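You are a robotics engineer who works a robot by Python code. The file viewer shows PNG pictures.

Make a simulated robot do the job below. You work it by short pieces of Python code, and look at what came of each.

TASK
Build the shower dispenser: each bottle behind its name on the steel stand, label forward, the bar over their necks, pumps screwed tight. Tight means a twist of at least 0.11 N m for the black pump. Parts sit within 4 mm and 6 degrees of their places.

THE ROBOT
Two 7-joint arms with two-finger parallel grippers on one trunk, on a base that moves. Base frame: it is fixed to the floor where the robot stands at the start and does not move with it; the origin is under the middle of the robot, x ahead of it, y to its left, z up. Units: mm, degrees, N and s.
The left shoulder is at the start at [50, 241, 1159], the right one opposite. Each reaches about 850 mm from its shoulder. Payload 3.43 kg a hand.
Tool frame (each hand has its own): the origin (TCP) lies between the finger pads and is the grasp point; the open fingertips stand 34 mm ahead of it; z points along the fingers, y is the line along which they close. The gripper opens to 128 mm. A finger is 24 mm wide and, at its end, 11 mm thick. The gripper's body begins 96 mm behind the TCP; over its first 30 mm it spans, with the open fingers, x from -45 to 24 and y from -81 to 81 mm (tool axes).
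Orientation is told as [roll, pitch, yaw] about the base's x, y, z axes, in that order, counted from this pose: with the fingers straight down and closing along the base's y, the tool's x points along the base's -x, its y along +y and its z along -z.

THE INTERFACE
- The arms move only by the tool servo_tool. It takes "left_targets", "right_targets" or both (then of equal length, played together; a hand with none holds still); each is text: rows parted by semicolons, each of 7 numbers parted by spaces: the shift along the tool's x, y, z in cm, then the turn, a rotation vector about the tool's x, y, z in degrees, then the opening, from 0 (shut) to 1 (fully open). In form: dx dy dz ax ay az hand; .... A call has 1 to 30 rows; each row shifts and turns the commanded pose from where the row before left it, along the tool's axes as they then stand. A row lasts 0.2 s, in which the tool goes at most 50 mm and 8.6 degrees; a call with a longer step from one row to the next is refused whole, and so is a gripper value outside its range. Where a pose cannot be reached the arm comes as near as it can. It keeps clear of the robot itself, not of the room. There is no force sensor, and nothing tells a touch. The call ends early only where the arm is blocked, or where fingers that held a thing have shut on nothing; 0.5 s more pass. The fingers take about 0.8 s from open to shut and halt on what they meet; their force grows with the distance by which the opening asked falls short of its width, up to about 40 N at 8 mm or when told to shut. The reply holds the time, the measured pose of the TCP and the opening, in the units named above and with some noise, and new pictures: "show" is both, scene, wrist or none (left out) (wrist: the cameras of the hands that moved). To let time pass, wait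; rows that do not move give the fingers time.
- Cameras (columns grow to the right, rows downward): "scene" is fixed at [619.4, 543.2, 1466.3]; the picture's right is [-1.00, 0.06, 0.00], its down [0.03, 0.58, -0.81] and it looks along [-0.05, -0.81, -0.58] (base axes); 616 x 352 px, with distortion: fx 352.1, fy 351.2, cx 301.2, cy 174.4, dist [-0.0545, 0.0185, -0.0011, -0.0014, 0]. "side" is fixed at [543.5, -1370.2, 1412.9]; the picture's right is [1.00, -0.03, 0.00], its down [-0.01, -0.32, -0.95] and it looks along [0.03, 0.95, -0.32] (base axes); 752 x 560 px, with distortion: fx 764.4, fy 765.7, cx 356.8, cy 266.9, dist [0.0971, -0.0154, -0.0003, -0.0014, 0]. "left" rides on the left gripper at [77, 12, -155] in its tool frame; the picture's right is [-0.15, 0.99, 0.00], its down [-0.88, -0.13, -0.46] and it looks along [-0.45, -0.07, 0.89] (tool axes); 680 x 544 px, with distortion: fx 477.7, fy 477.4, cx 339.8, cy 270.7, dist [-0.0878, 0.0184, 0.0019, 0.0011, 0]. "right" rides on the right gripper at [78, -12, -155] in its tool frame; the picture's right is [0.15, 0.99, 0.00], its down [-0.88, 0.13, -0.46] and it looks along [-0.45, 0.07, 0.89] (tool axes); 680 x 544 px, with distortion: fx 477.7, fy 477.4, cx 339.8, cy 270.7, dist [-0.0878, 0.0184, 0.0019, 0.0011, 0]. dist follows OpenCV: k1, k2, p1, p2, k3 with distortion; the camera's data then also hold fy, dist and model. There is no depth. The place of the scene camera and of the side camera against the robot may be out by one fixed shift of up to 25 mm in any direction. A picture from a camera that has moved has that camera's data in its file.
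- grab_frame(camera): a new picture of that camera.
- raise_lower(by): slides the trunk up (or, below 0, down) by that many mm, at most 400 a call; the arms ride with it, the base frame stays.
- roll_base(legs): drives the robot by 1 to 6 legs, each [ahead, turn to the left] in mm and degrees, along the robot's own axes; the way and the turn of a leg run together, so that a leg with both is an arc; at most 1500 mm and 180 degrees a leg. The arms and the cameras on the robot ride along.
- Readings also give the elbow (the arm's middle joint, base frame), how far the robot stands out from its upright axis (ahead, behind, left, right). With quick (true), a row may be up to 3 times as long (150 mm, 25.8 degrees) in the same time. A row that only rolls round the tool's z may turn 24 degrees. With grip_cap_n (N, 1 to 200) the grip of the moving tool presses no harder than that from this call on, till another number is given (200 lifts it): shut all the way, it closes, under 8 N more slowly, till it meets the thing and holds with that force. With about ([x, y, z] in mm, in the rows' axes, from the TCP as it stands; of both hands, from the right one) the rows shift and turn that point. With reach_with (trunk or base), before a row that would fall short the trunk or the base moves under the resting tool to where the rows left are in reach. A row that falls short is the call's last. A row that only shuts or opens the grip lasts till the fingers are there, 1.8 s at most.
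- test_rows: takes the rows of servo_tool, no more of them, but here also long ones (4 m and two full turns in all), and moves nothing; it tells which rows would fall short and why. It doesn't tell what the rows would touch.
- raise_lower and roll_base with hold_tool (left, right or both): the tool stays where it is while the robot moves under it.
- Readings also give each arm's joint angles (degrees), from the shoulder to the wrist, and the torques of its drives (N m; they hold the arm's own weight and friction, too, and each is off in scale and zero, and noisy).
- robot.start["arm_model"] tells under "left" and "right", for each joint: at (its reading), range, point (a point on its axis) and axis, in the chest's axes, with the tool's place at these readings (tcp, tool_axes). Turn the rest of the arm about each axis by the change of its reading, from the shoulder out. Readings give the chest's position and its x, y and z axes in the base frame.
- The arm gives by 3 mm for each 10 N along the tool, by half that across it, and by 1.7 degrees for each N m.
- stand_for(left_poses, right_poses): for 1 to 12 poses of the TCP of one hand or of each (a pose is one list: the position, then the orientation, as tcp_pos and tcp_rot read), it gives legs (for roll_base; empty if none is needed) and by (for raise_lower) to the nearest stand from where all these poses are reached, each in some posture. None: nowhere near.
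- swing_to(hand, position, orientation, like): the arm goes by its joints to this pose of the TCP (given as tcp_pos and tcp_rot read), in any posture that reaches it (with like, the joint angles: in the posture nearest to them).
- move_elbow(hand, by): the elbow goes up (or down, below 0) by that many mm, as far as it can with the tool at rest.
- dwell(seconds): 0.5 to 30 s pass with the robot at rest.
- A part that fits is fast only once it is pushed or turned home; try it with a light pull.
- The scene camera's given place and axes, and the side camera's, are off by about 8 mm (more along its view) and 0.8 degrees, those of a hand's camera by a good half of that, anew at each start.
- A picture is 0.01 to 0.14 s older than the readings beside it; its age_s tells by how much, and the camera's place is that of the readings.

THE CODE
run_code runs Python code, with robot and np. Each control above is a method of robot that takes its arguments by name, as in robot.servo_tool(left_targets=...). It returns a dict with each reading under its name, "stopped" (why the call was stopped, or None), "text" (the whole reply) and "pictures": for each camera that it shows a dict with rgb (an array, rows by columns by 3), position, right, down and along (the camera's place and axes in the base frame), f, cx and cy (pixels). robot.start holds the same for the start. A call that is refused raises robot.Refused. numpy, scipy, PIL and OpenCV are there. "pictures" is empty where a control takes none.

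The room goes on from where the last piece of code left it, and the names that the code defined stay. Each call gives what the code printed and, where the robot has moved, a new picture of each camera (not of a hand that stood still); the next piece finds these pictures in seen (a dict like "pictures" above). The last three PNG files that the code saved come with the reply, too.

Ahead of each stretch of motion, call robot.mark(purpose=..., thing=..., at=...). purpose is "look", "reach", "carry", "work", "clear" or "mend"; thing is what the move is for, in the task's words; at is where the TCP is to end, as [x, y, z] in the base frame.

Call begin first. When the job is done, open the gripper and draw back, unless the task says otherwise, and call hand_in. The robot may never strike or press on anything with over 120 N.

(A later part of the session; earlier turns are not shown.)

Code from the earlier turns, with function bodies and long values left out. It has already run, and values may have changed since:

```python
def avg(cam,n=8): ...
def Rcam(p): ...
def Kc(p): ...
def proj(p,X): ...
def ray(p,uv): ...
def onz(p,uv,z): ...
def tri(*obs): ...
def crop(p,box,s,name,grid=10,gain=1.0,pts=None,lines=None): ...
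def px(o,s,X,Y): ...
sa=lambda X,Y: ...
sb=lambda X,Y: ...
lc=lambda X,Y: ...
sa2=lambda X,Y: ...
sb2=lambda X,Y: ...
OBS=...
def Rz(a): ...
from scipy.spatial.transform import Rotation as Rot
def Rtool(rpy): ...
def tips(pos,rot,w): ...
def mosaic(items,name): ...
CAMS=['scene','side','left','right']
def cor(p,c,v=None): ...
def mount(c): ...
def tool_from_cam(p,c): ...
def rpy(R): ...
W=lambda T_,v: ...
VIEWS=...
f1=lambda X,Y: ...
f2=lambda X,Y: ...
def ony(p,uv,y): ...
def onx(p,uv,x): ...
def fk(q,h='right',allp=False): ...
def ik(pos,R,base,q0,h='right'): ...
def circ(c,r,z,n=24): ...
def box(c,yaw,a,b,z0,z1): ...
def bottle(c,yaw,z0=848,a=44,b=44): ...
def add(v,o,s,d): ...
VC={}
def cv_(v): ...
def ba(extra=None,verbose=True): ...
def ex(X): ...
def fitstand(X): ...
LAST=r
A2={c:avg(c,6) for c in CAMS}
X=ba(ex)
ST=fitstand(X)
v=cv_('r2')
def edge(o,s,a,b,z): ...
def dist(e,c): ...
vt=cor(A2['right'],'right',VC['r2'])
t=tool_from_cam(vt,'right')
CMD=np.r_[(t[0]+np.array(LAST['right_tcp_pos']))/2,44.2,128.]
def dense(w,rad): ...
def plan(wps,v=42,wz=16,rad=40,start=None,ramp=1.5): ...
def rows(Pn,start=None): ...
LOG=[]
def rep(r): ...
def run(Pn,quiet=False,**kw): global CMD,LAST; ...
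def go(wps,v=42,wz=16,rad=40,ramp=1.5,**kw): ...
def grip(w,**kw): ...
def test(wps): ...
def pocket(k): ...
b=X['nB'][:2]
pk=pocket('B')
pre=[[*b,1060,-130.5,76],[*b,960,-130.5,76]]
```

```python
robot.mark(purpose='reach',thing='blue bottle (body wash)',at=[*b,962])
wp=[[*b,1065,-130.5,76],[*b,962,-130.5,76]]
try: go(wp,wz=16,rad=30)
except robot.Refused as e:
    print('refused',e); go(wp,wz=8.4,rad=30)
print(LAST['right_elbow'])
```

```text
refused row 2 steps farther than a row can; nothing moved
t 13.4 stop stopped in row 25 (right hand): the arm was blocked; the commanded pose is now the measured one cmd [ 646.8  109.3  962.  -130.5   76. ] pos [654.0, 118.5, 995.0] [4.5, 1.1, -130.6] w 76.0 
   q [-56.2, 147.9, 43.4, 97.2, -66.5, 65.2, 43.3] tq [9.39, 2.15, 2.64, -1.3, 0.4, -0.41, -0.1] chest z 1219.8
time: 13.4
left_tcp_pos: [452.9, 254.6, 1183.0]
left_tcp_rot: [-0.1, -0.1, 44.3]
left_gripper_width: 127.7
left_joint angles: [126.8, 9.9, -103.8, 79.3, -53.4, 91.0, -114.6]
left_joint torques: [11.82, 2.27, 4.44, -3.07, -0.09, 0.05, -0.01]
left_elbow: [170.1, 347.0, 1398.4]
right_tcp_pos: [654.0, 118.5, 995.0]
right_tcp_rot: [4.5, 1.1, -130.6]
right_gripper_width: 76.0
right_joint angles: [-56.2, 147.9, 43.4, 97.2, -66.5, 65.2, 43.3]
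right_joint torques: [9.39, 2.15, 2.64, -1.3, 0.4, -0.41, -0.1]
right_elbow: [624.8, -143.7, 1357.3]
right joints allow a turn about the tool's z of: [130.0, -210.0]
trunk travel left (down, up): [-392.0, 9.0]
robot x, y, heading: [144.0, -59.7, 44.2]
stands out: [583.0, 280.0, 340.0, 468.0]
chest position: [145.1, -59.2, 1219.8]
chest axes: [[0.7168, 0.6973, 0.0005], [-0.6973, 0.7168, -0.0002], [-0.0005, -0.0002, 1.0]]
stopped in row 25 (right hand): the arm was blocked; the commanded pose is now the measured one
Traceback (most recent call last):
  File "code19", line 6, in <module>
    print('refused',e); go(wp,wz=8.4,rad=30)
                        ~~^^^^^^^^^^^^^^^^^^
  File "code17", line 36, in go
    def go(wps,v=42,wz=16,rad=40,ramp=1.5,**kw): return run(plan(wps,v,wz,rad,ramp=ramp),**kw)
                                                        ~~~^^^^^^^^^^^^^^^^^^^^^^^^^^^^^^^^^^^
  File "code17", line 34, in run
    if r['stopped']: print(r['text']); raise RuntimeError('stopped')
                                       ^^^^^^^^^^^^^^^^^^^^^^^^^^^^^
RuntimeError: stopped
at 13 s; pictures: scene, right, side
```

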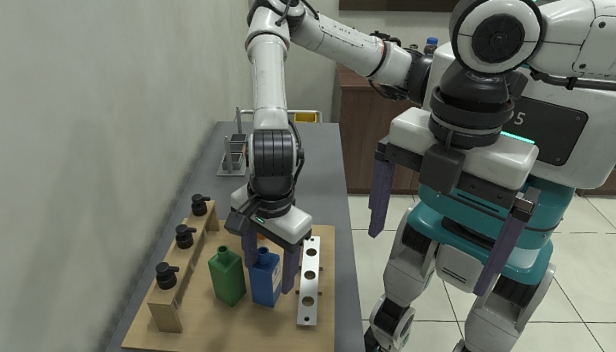

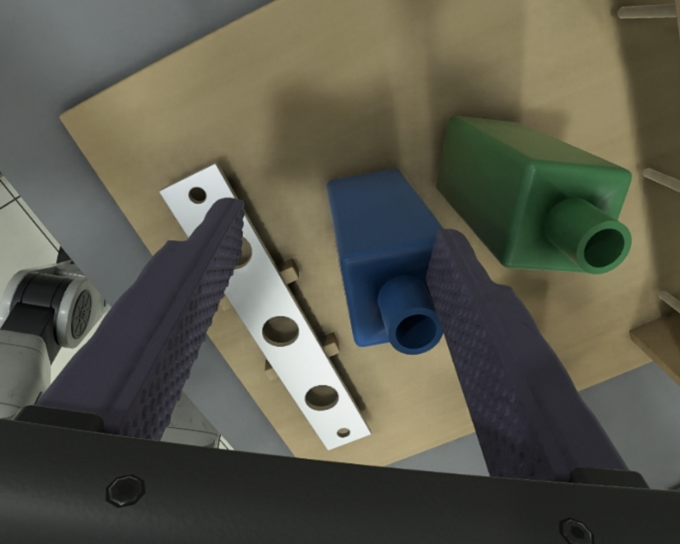

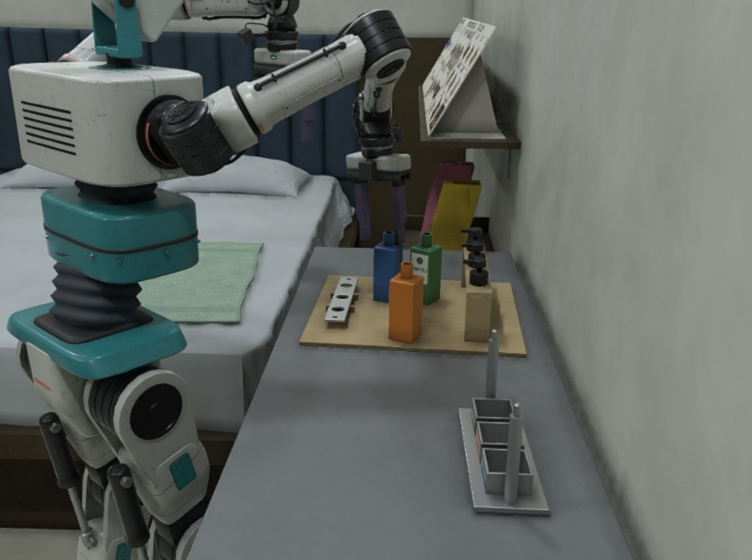

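```python
A3={c:avg(c,4) for c in CAMS}
t=tool_from_cam(A3['right'],'right'); print(t[0],rpy(t[1]))
T3=tips(t[0],rpy(t[1]),76)
crop(A3['scene'],(200,200,330,320),8,'a.png',gain=1.3,pts=proj(cor(A3['scene'],'scene'),T3))
crop(A3['side'],(335,185,455,315),8,'b.png',gain=1.5,pts=proj(cor(A3['side'],'side'),T3))
mosaic([(A3['left'],(0,100,220,320),4,dict(gain=1.3,grid=20)),(A3['right'],(310,150,490,370),5,dict(gain=1.7))],'c.png')
```

```text
[654.34252723 117.49636395 995.73375419] [   4.45604235    0.92330548 -130.52301591]
at 13 s; pictures: a.png, b.png, c.png
```

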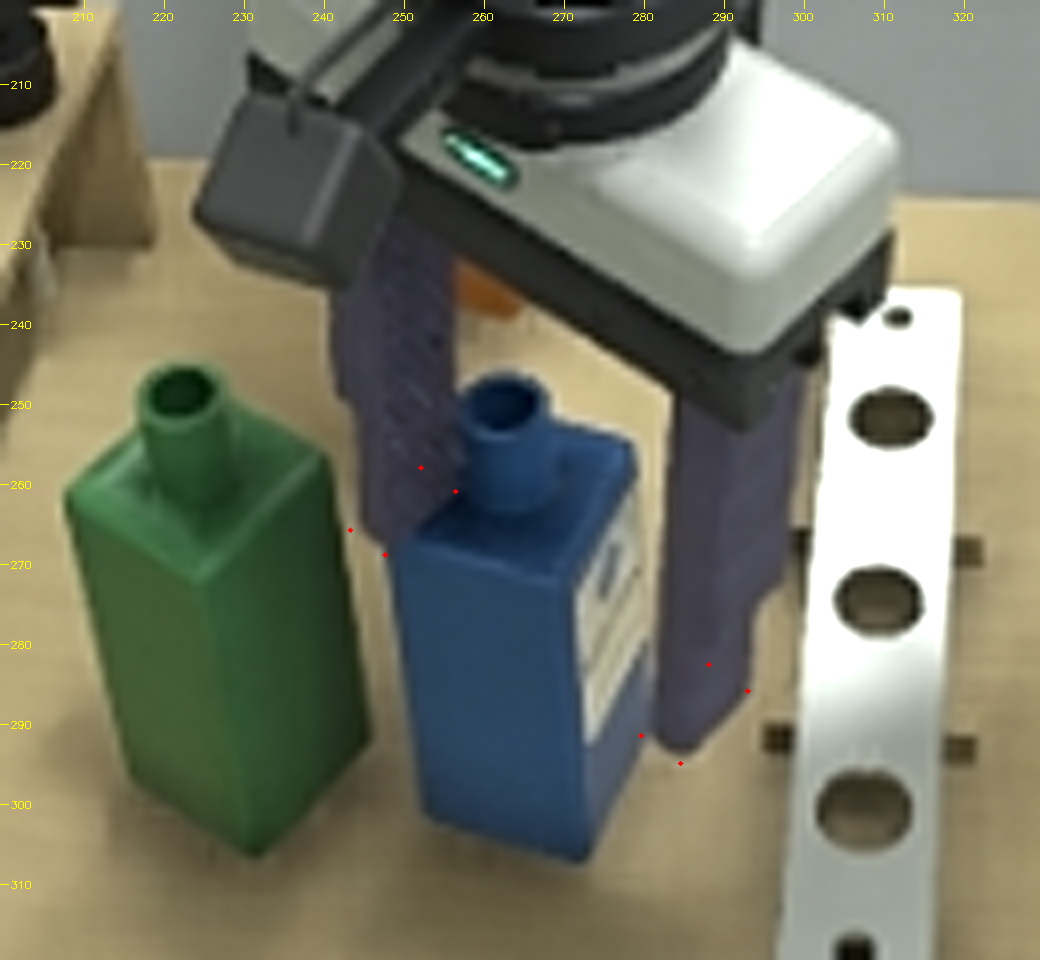

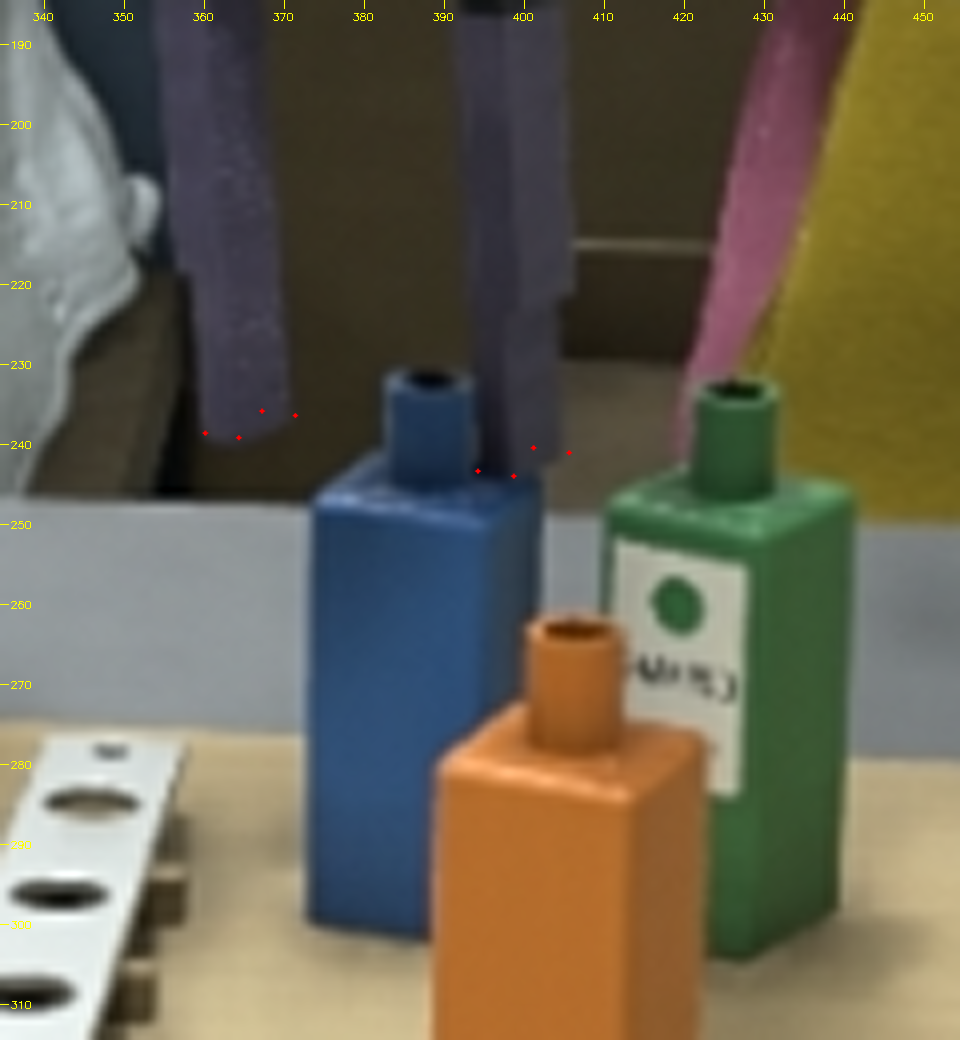

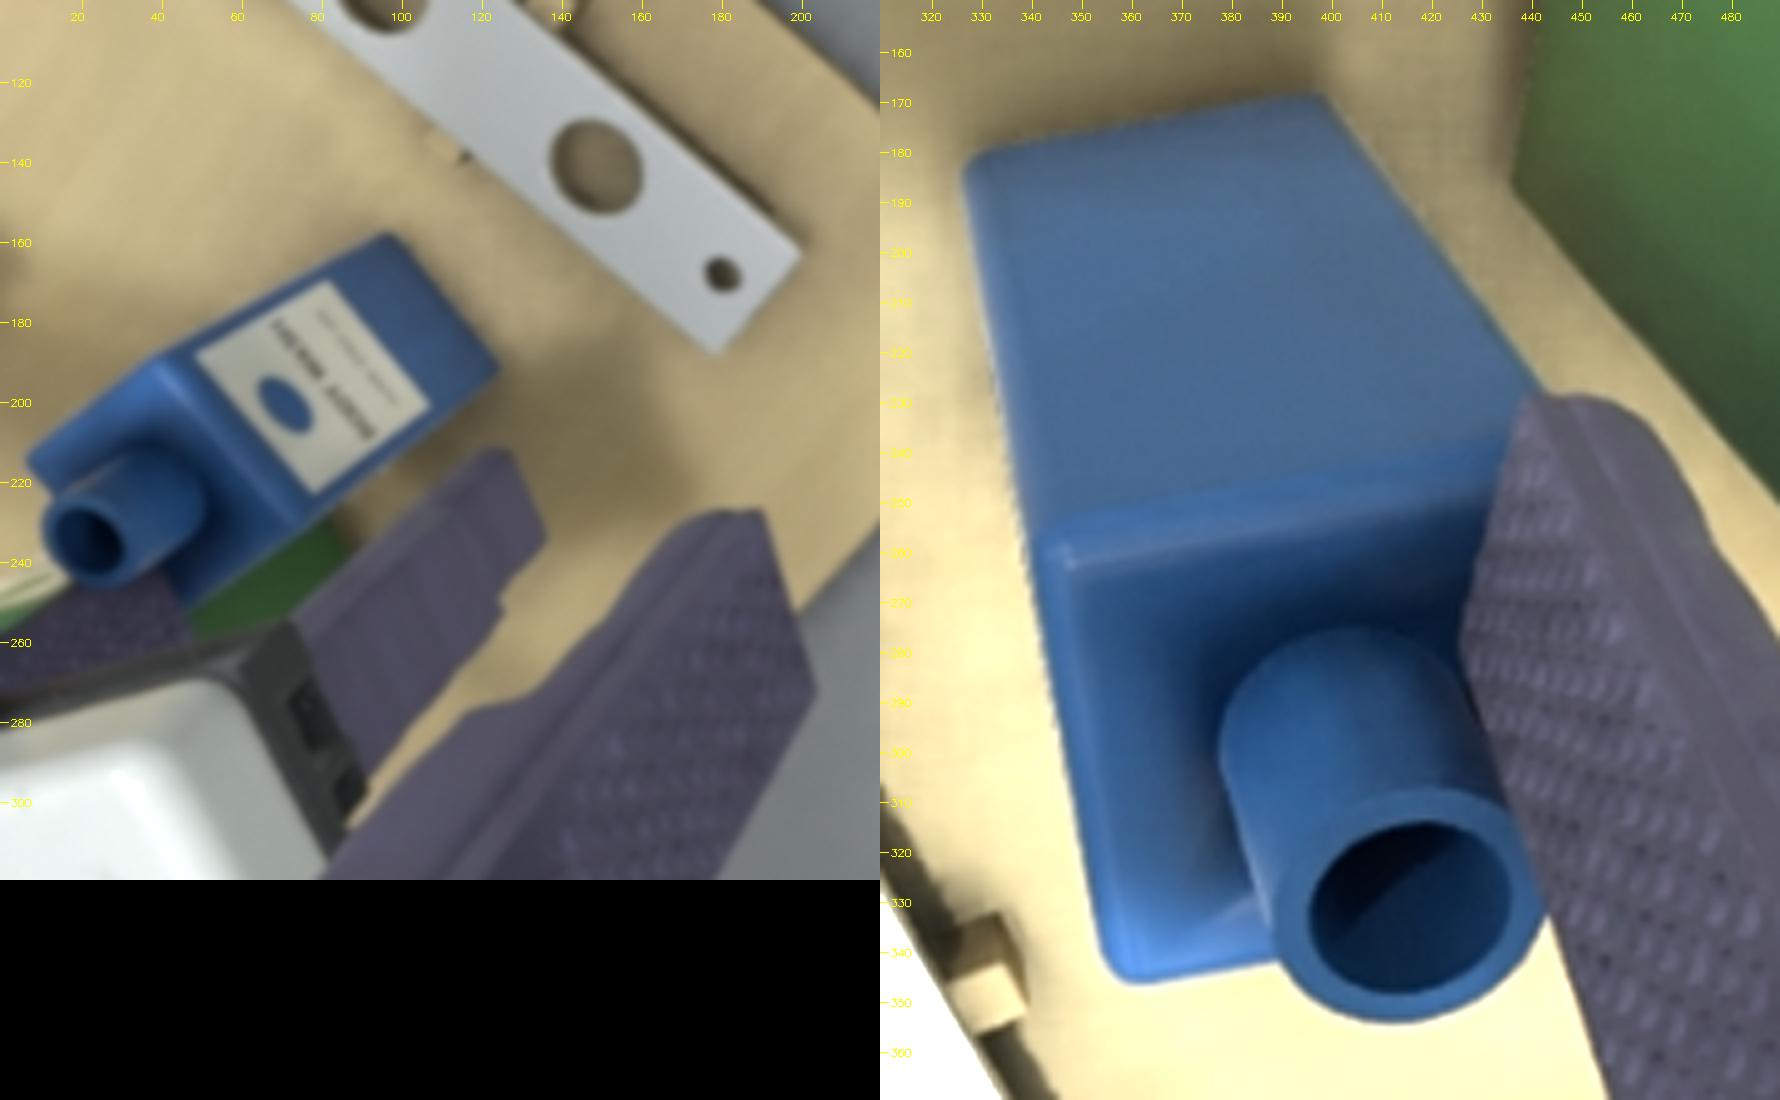

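```python
VIEWS['r3']=('right',A3['right'])
c3={c:cor(A3[c],c) for c in CAMS}
nb,res=tri((c3['scene'],px((200,200),8,505,402)),(c3['side'],px((335,185),8,430,380)),(c3['left'],px((0,100),4,91,540)),(c3['right'],px((310,150),5,1410-880,907)))
print(nb,res)
v=c3['right']
for a,b_,z in [((990-880,149),(1310-880,91),848),((1135-880,984),(1275-880,961),962)]:
    e=edge((310,150),5,a,b_,z); print(e[2],dist(e,nb))
L=bottle(nb,160,847,46,46)+bottle(X['nG'],-127.7,847,46,46)+[circ(X[k],12.3,867.2) for k in('h1','h2','h3')]+[circ(X[k],5,867.2) for k in('h0','h4')]
crop(A3['right'],(100,80,680,470),2.5,'a.png',gain=1.3,grid=50,lines=[proj(v,l) for l in L])
d=np.abs(A3['side']['rgb']-A2['side']['rgb'])*3; crop(d,(280,200,580,530),3,'b.png')
del VIEWS['r3']
```

```text
[664.9  80.  989.1] [1.8 0.2 2.4 1.2]
-22.741039067568618 -22.391256512439412
-24.013580211943268 23.030725711198755
at 13 s; pictures: a.png, b.png
```

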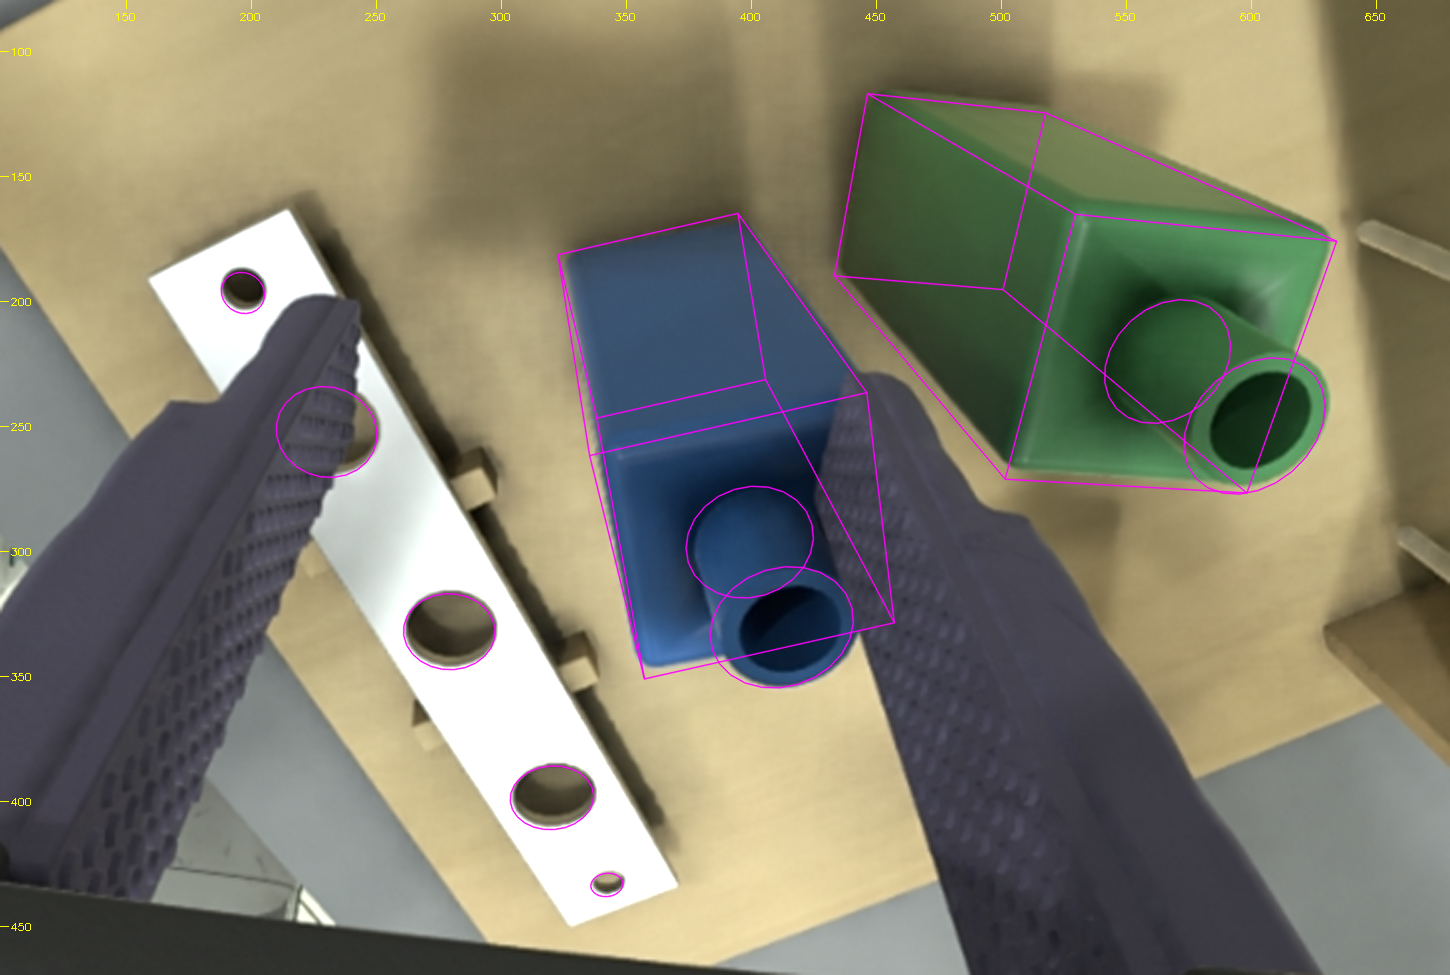

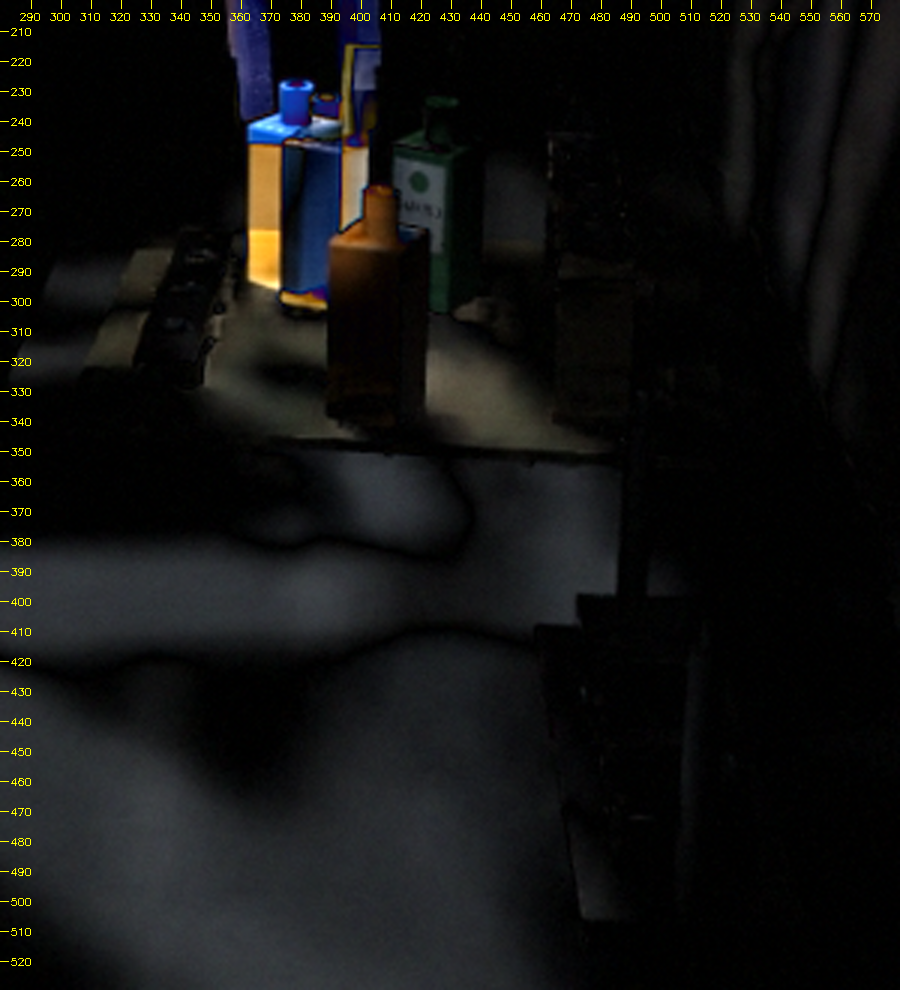

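```python
def rows_gen(poses,start):
    p0,Rp=start; out=[]
    for p,R,w in poses:
        d=Rp.T@(np.array(p)-p0)/10; a=np.degrees(Rot.from_matrix(Rp.T@R).as_rotvec())
        out.append('%.4f %.4f %.4f %.4f %.4f %.4f %.4f'%(*d,*a,w/128)); p0,Rp=np.array(p,float),R
    return '; '.join(out)
def est(r=None):
    r=LAST if r is None else r
    p=robot.grab_frame(camera='right')['pictures']['right']; t=tool_from_cam(p,'right')
    R=Rot.from_matrix([t[1],Rtool(r['right_tcp_rot'])]).mean().as_matrix()
    return (t[0]+np.array(r['right_tcp_pos']))/2,R
st=est(); b=np.array([664.3,80.6])
robot.mark(purpose='mend',thing='blue bottle (body wash)',at=[*b,1028])
Pn=plan([[655,116,1036,-129,76],[*b,1028,-113,58]],v=20,wz=6,rad=12,start=np.r_[st[0],-130.55,76])
e0=rpy(st[1]); n=len(Pn)
poses=[(p[:3],Rtool([e0[0]*max(0,1-(i+1)/4),e0[1]*max(0,1-(i+1)/4),p[3]]),p[4]) for i,p in enumerate(Pn)]
LAST=robot.servo_tool(right_targets=rows_gen(poses,st)); CMD=Pn[-1].copy(); rep(LAST)
st=est(); print(st[0],rpy(st[1]))
def wrist(name,n=3):
    p=avg('right',n); VIEWS_ALL[name]=p; return p,cor(p,'right')
VIEWS_ALL={}
p,v=wrist('r4')
L=bottle(nb,157,847,46,46)+bottle(X['nG'],-127.7,847,46,46)
crop(p,(100,80,680,470),2.5,'a.png',gain=1.3,grid=50,lines=[proj(v,l) for l in L])
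```

```text
t 15.5 stop None cmd [ 664.3   80.6 1028.  -113.    58. ] pos [664.7, 80.6, 1025.1] [-1.1, 0.5, -113.0] w 57.3 
   q [-52.4, 136.1, 45.7, 100.5, -65.0, 70.1, 19.0] tq [9.89, 3.34, 4.35, -2.15, 0.01, -0.01, -0.12] chest z 1221.6
[ 664.45511961   80.4637405  1025.71005052] [  -1.11652119    0.54237423 -112.99534474]
at 16 s; pictures: scene, right, side, a.png
```

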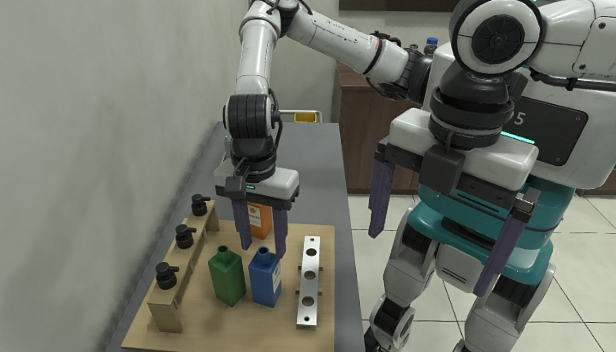

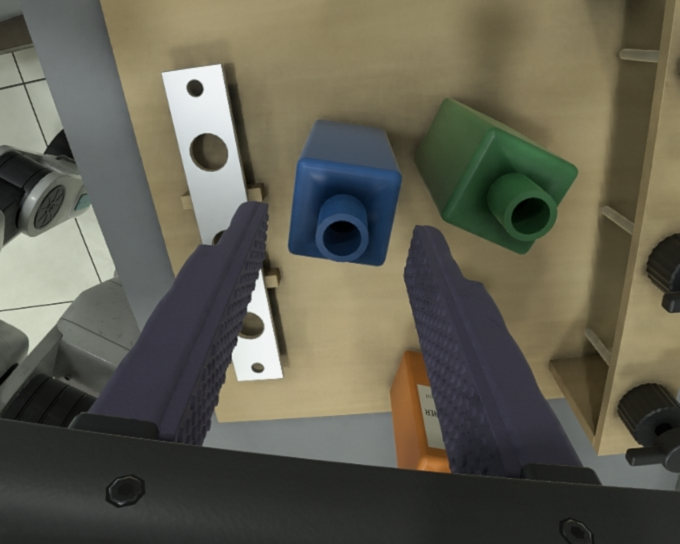

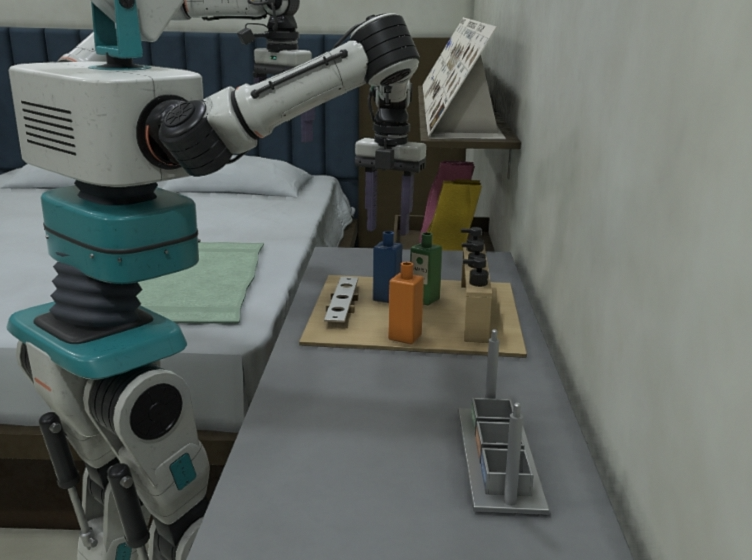

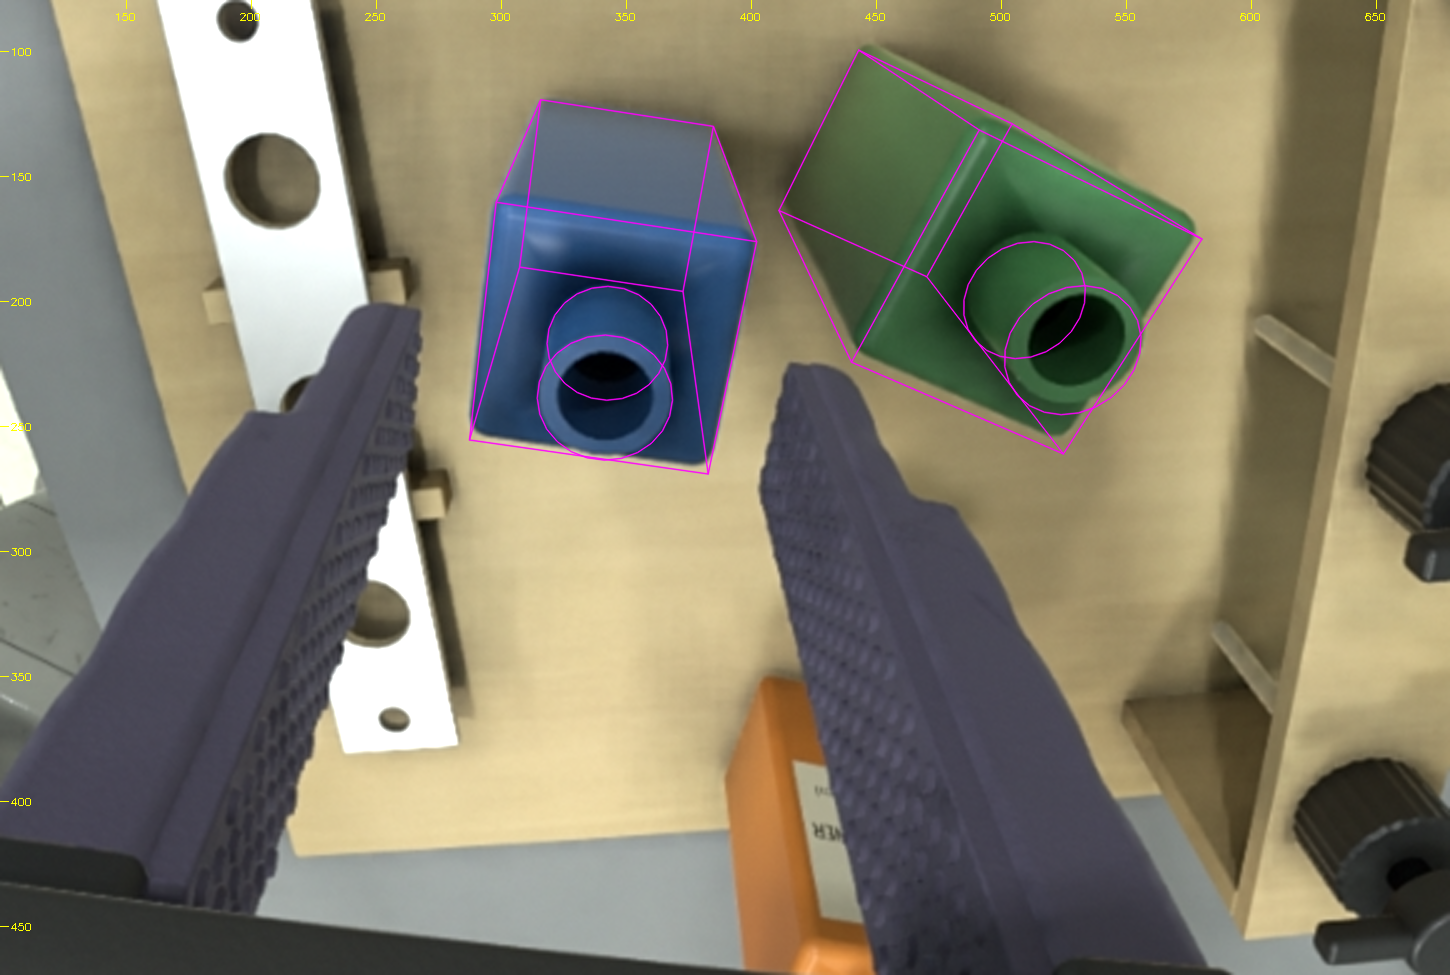

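```python
TILT=np.zeros(2)
def sync():
    global CMD,TILT
    st=est(); e=rpy(st[1]); TILT=e[:2].copy()
    CMD=np.r_[st[0],CMD[3]+((e[2]-CMD[3]+180)%360-180),CMD[4]]
def rows(Pn,start=None):
    prev=CMD if start is None else start
    if np.any(TILT):
        n=min(2,len(Pn))
        head=rows_gen([(p[:3],Rtool([*(TILT*(1-(i+1)/n)),p[3]]),np.clip(p[4],0,128)) for i,p in enumerate(Pn[:n])],(prev[:3],Rtool([*TILT,prev[3]])))
        out=[head]; prev=Pn[n-1]; Pn=Pn[n:]
    else: out=[]
    for p in Pn:
        d=Rtool([0,0,prev[3]]).T@(p[:3]-prev[:3])/10
        out.append('%.4f %.4f %.4f 0 0 %.4f %.4f'%(*d,-(p[3]-prev[3]),np.clip(p[4]/128,0,1))); prev=p
    return '; '.join(out)
def run(Pn,quiet=False,**kw):
    global CMD,LAST,TILT
    Pn=np.atleast_2d(np.array(Pn,float))
    for i in range(0,len(Pn),30):
        seg=Pn[i:i+30]; r=robot.servo_tool(right_targets=rows(seg),**kw); CMD=seg[-1].copy(); TILT=np.zeros(2); LAST=r; LOG.append((CMD.copy(),{k:v for k,v in r.items() if k!='pictures'}))
        if not quiet: rep(r)
        if r['stopped']: print(r['text']); raise RuntimeError('stopped')
    return r
def go(wps,v=42,wz=8.3,rad=40,ramp=1.5,**kw): return run(plan(wps,v,wz,rad,ramp=ramp),**kw)
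sync(); b=np.array([665.0,80.6])
robot.mark(purpose='reach',thing='blue bottle (body wash)',at=[*b,970])
go([[*b,970,-113,58]],v=15)
grip(0,grip_cap_n=28)
p,v=wrist('r5')
L=bottle(b,157,847,46,46)
crop(p,(100,80,680,544),2.5,'a.png',gain=1.3,grid=50,lines=[proj(v,l) for l in L])
```

```text
t 17.2 stop None cmd [ 665.    80.6  970.  -113.    58. ] pos [664.4, 79.4, 969.3] [0.1, -0.3, -113.0] w 57.3 
   q [-58.5, 137.9, 43.4, 100.7, -69.8, 63.9, 21.5] tq [10.35, 2.01, 4.08, -1.79, -0.1, -0.11, -0.16] chest z 1220.4
t 18.2 stop None cmd [ 665.    80.6  970.  -113.     0. ] pos [664.5, 79.4, 969.2] [0.1, -0.3, -113.0] w 47.0 
   q [-58.5, 137.9, 43.4, 100.7, -69.8, 63.9, 21.5] tq [10.06, 2.4, 4.19, -1.86, -0.03, -0.03, -0.14] chest z 1220.4
at 18 s; pictures: scene, right, side, a.png
```

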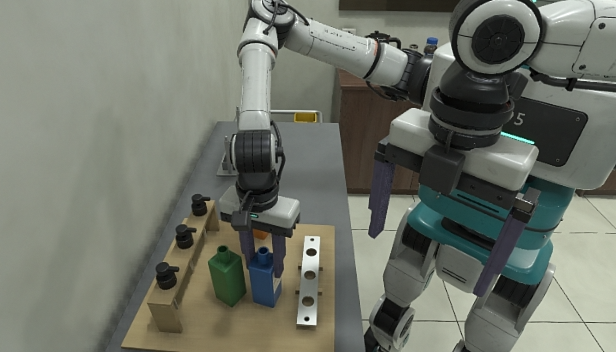

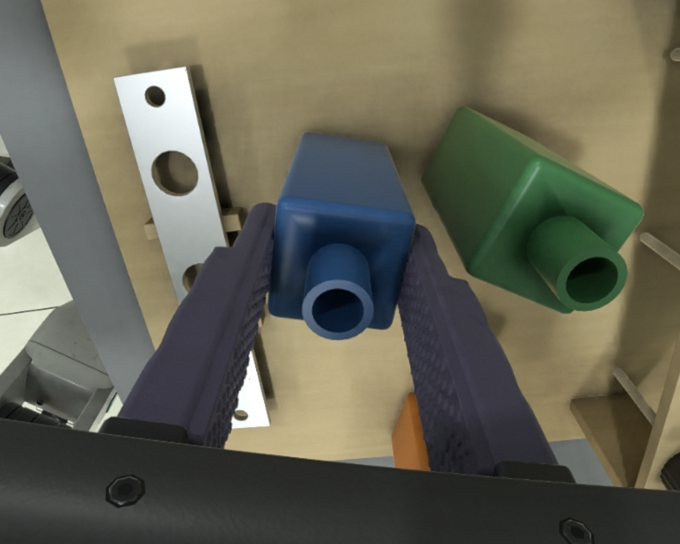

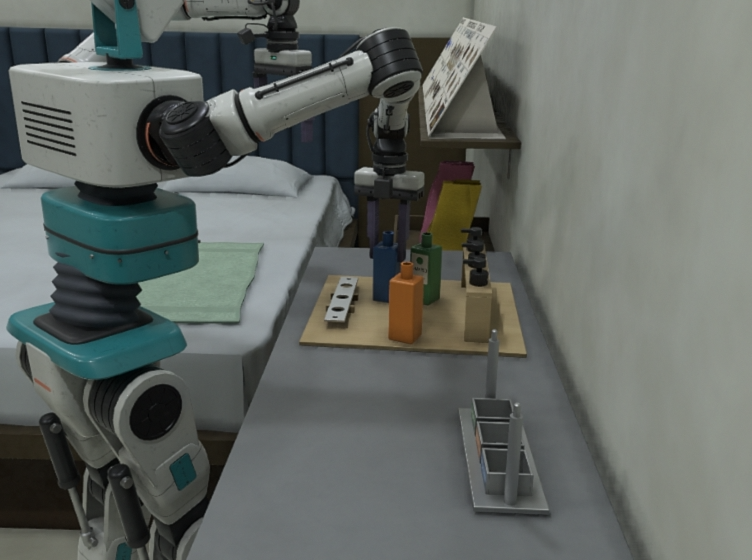

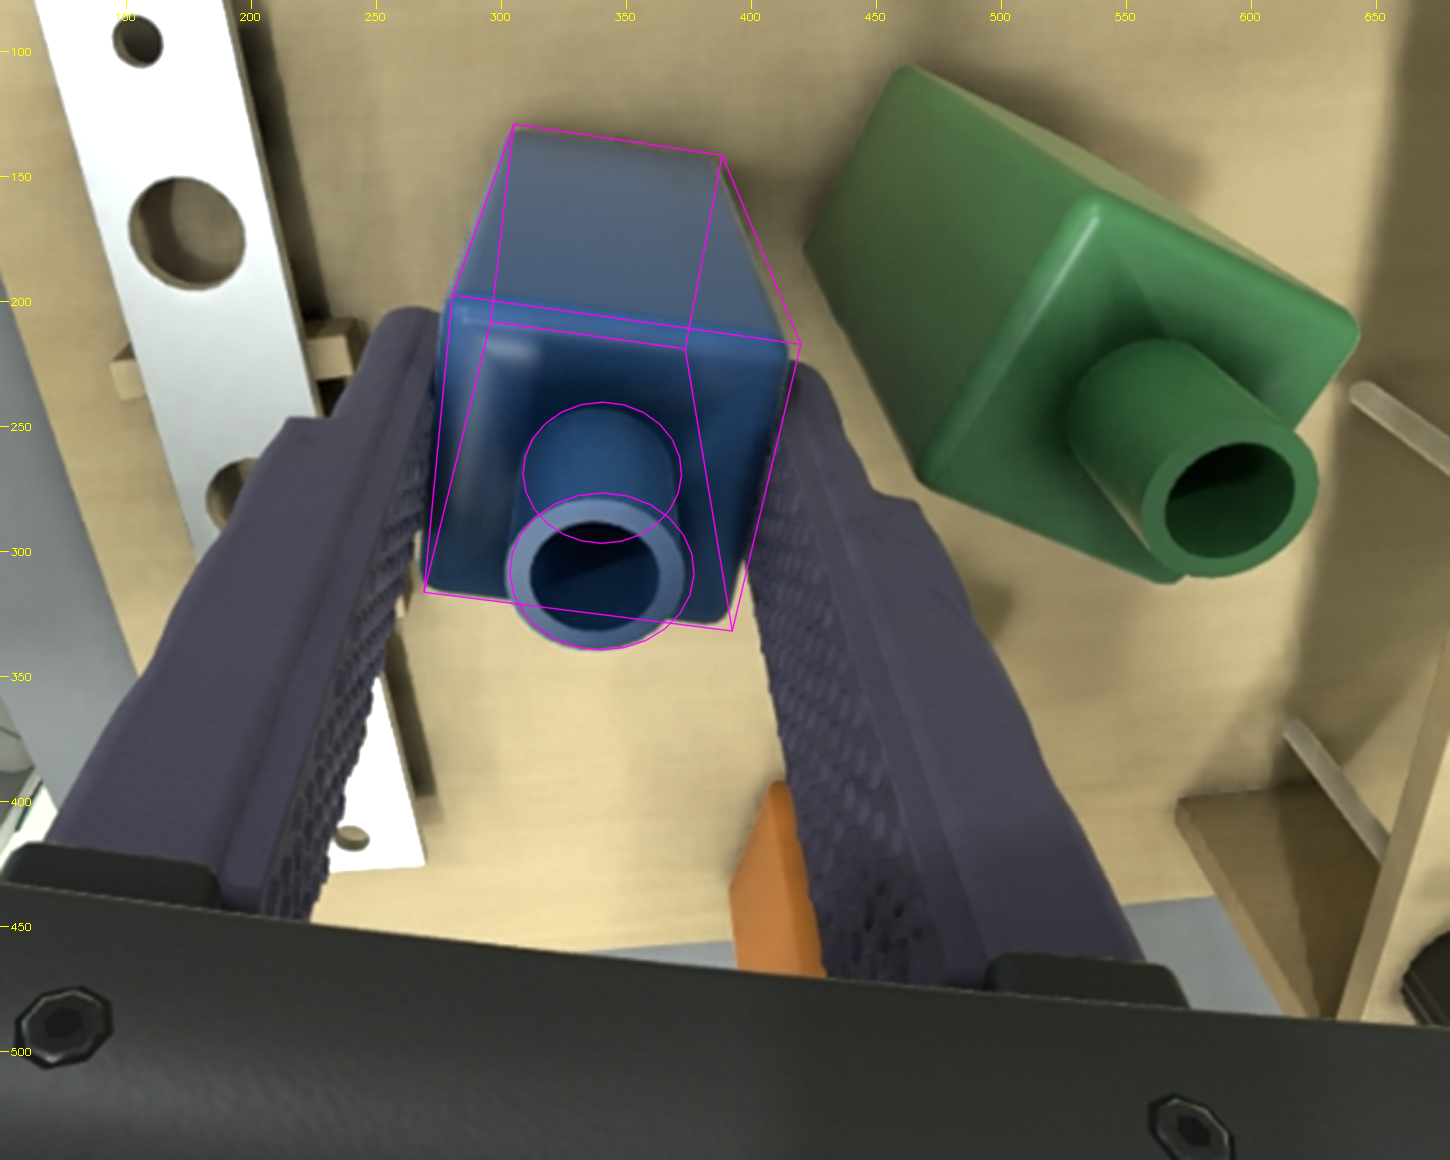

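```python
pk=pocket('B')
wp=[[660,78,1030,-113,0],[585,-30,1035,-105,0],[575,-170,1035,-100,0],[690,-530,1035,-94.8,0],[pk[0],pk[1]+6,1018,-94.8,0]]
Pn=plan(wp,v=40,wz=8,rad=[25,50,60,35]); print(len(Pn)); test(Pn)
print(min(np.linalg.norm(Pn[:,:2]-X['nO'][:2],axis=1)))
```

```text
21
right hand would fall short: row 16 (row 16: joint 1, 6 at its end (1 is at the shoulder); short by 29.0 mm and 1.0 degrees; another posture of the arm reaches the last pose; with reach_with the robot looks for a place from which the rows are in reach)
103.82013614497873
at 18 s; pictures: scene, side
```

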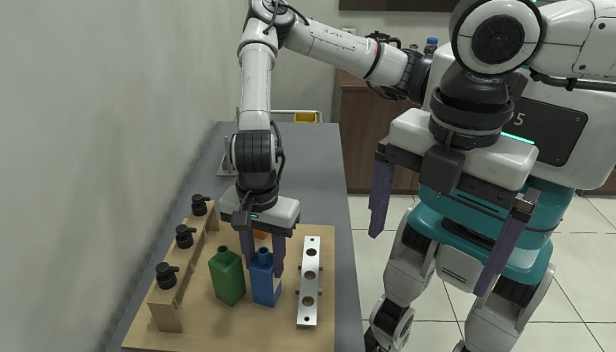

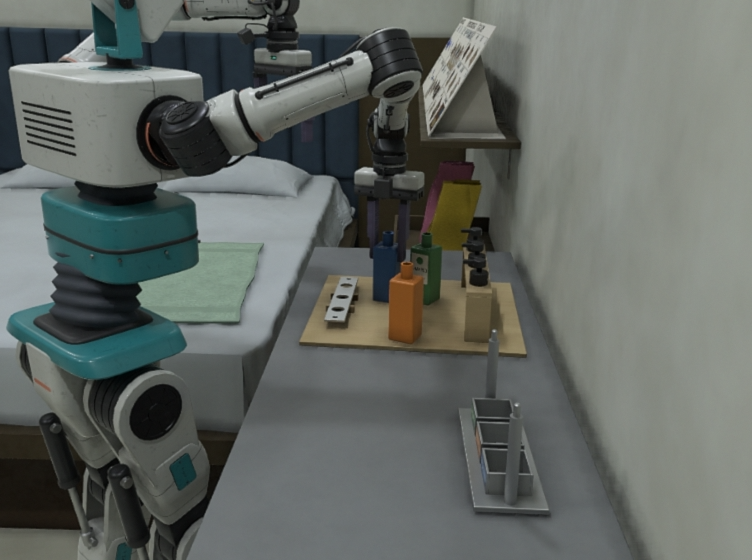

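```python
def tst(Pn):
    t=robot.test_rows(right_targets=rows(np.array(Pn,float)))['text']; return t[:150]
end=[[690,-530,1035,-94.8,0],[pk[0],pk[1]+6,1018,-94.8,0]]
chk=[[*pk,971,-94.8,0],[*pk,1130,-94.8,0]]
cands={}
for x in(640,700,760):
  for z in(1135,1170):
    cands[('over',x,z)]=[[662,78,z,-113,0],[x,-170,z,-100,0]]+end
    cands[('over2',x,z)]=[[662,78,z,-113,0],[x,-170,z,-100,0],[pk[0],pk[1]+10,z,-94.8,0],end[1]]
for z in (1010,1060):
    cands[('low',z)]=[[660,78,z,-113,0],[590,-30,z,-105,0],[590,-170,z,-100,0],[690,-330,z,-100,0]]+end
for k,wp in cands.items():
    Pn=plan(wp,v=44,wz=8,rad=35); print(k,len(Pn),tst(np.vstack([Pn,chk])))
```

```text
('over', 640, 1135) 21 right hand would fall short: row 10 (row 10: joint 6 at its end (1 is at the shoulder); short by 29.0 mm and 1.0 degrees; another posture of the arm r
('over2', 640, 1135) 22 right hand would fall short: row 10 (row 10: joint 6 at its end (1 is at the shoulder); short by 32.0 mm and 1.0 degrees; another posture of the arm r
('over', 640, 1170) 22 every row is in reach
('over2', 640, 1170) 24 every row is in reach
('over', 700, 1135) 21 every row is in reach
('over2', 700, 1135) 22 every row is in reach
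('over', 700, 1170) 22 every row is in reach
('over2', 700, 1170) 24 every row is in reach
('over', 760, 1135) 22 right hand would fall short: row 12 (row 12: joint 6 at its end (1 is at the shoulder); short by 29.0 mm and 0.0 degrees; another posture of the arm r
('over2', 760, 1135) 22 every row is in reach
('over', 760, 1170) 23 every row is in reach
('over2', 760, 1170) 24 every row is in reach
('low', 1010) 19 every row is in reach
('low', 1060) 20 right hand would fall short: row 14, 15, 16, 22 (row 14: joint 1, 6 at its end (1 is at the shoulder); short by 33.0 mm and 1.0 degrees; another postu
at 18 s; pictures: scene, side
```

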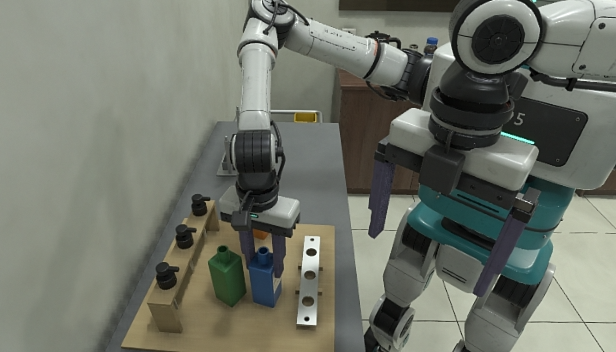

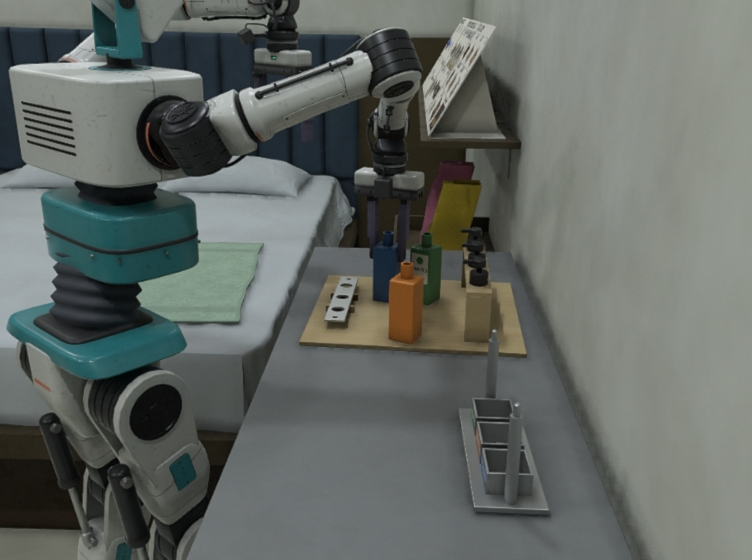

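```python
robot.mark(purpose='carry',thing='blue bottle (body wash)',at=[*pk,971])
wp=[[662,78,1170,-113,0],[712,-170,1170,-102,0],[pk[0]-2,pk[1]+25,1150,-94.8,0],[pk[0],pk[1]+5,1020,-94.8,0]]
Pn=plan(wp,v=42,wz=8,rad=[45,60,50],ramp=2.5); t=tst(np.vstack([Pn,chk])); print(len(Pn),t)
def standlines():
    L=[]
    for k in 'GOB': L+=box(pocket(k),ST[2],ST[3],ST[4],878.8,878.8)[:1]
    for k in('postp','postm'): L+=[circ(X[k],3.5,X[k][2]),circ(X[k],7,965)]
    return L
def held_bottle(p,dz):
    t=tool_from_cam(p,'right')
    return [t[0]+(l@np.diag([1,1,-1]))@t[1].T for l in bottle([0,0],0,-dz,46.5,46.5)]
if t.startswith('every'):
    run(Pn); p,v=wrist('r6'); s6=avg('side',3)
    L=standlines()+held_bottle(p,122.3)
    crop(p,(180,0,520,400),3,'a.png',gain=1.3,grid=20,lines=[proj(v,l) for l in L])
    crop(s6,(440,320,570,520),6,'b.png',gain=1.4,lines=[proj(cv_('side'),l) for l in L])
```

```text
25 every row is in reach
t 24.1 stop None cmd [ 765.9 -550.3 1020.   -94.8    0. ] pos [765.7, -551.7, 1020.2] [-0.2, 0.0, -94.7] w 47.0 
   q [59.4, 115.8, -77.6, 59.4, -71.0, 83.6, -97.2] tq [-1.05, 7.84, 4.26, -1.69, -0.04, 0.03, -0.12] chest z 1220.3
at 24 s; pictures: scene, right, side, a.png, b.png
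```

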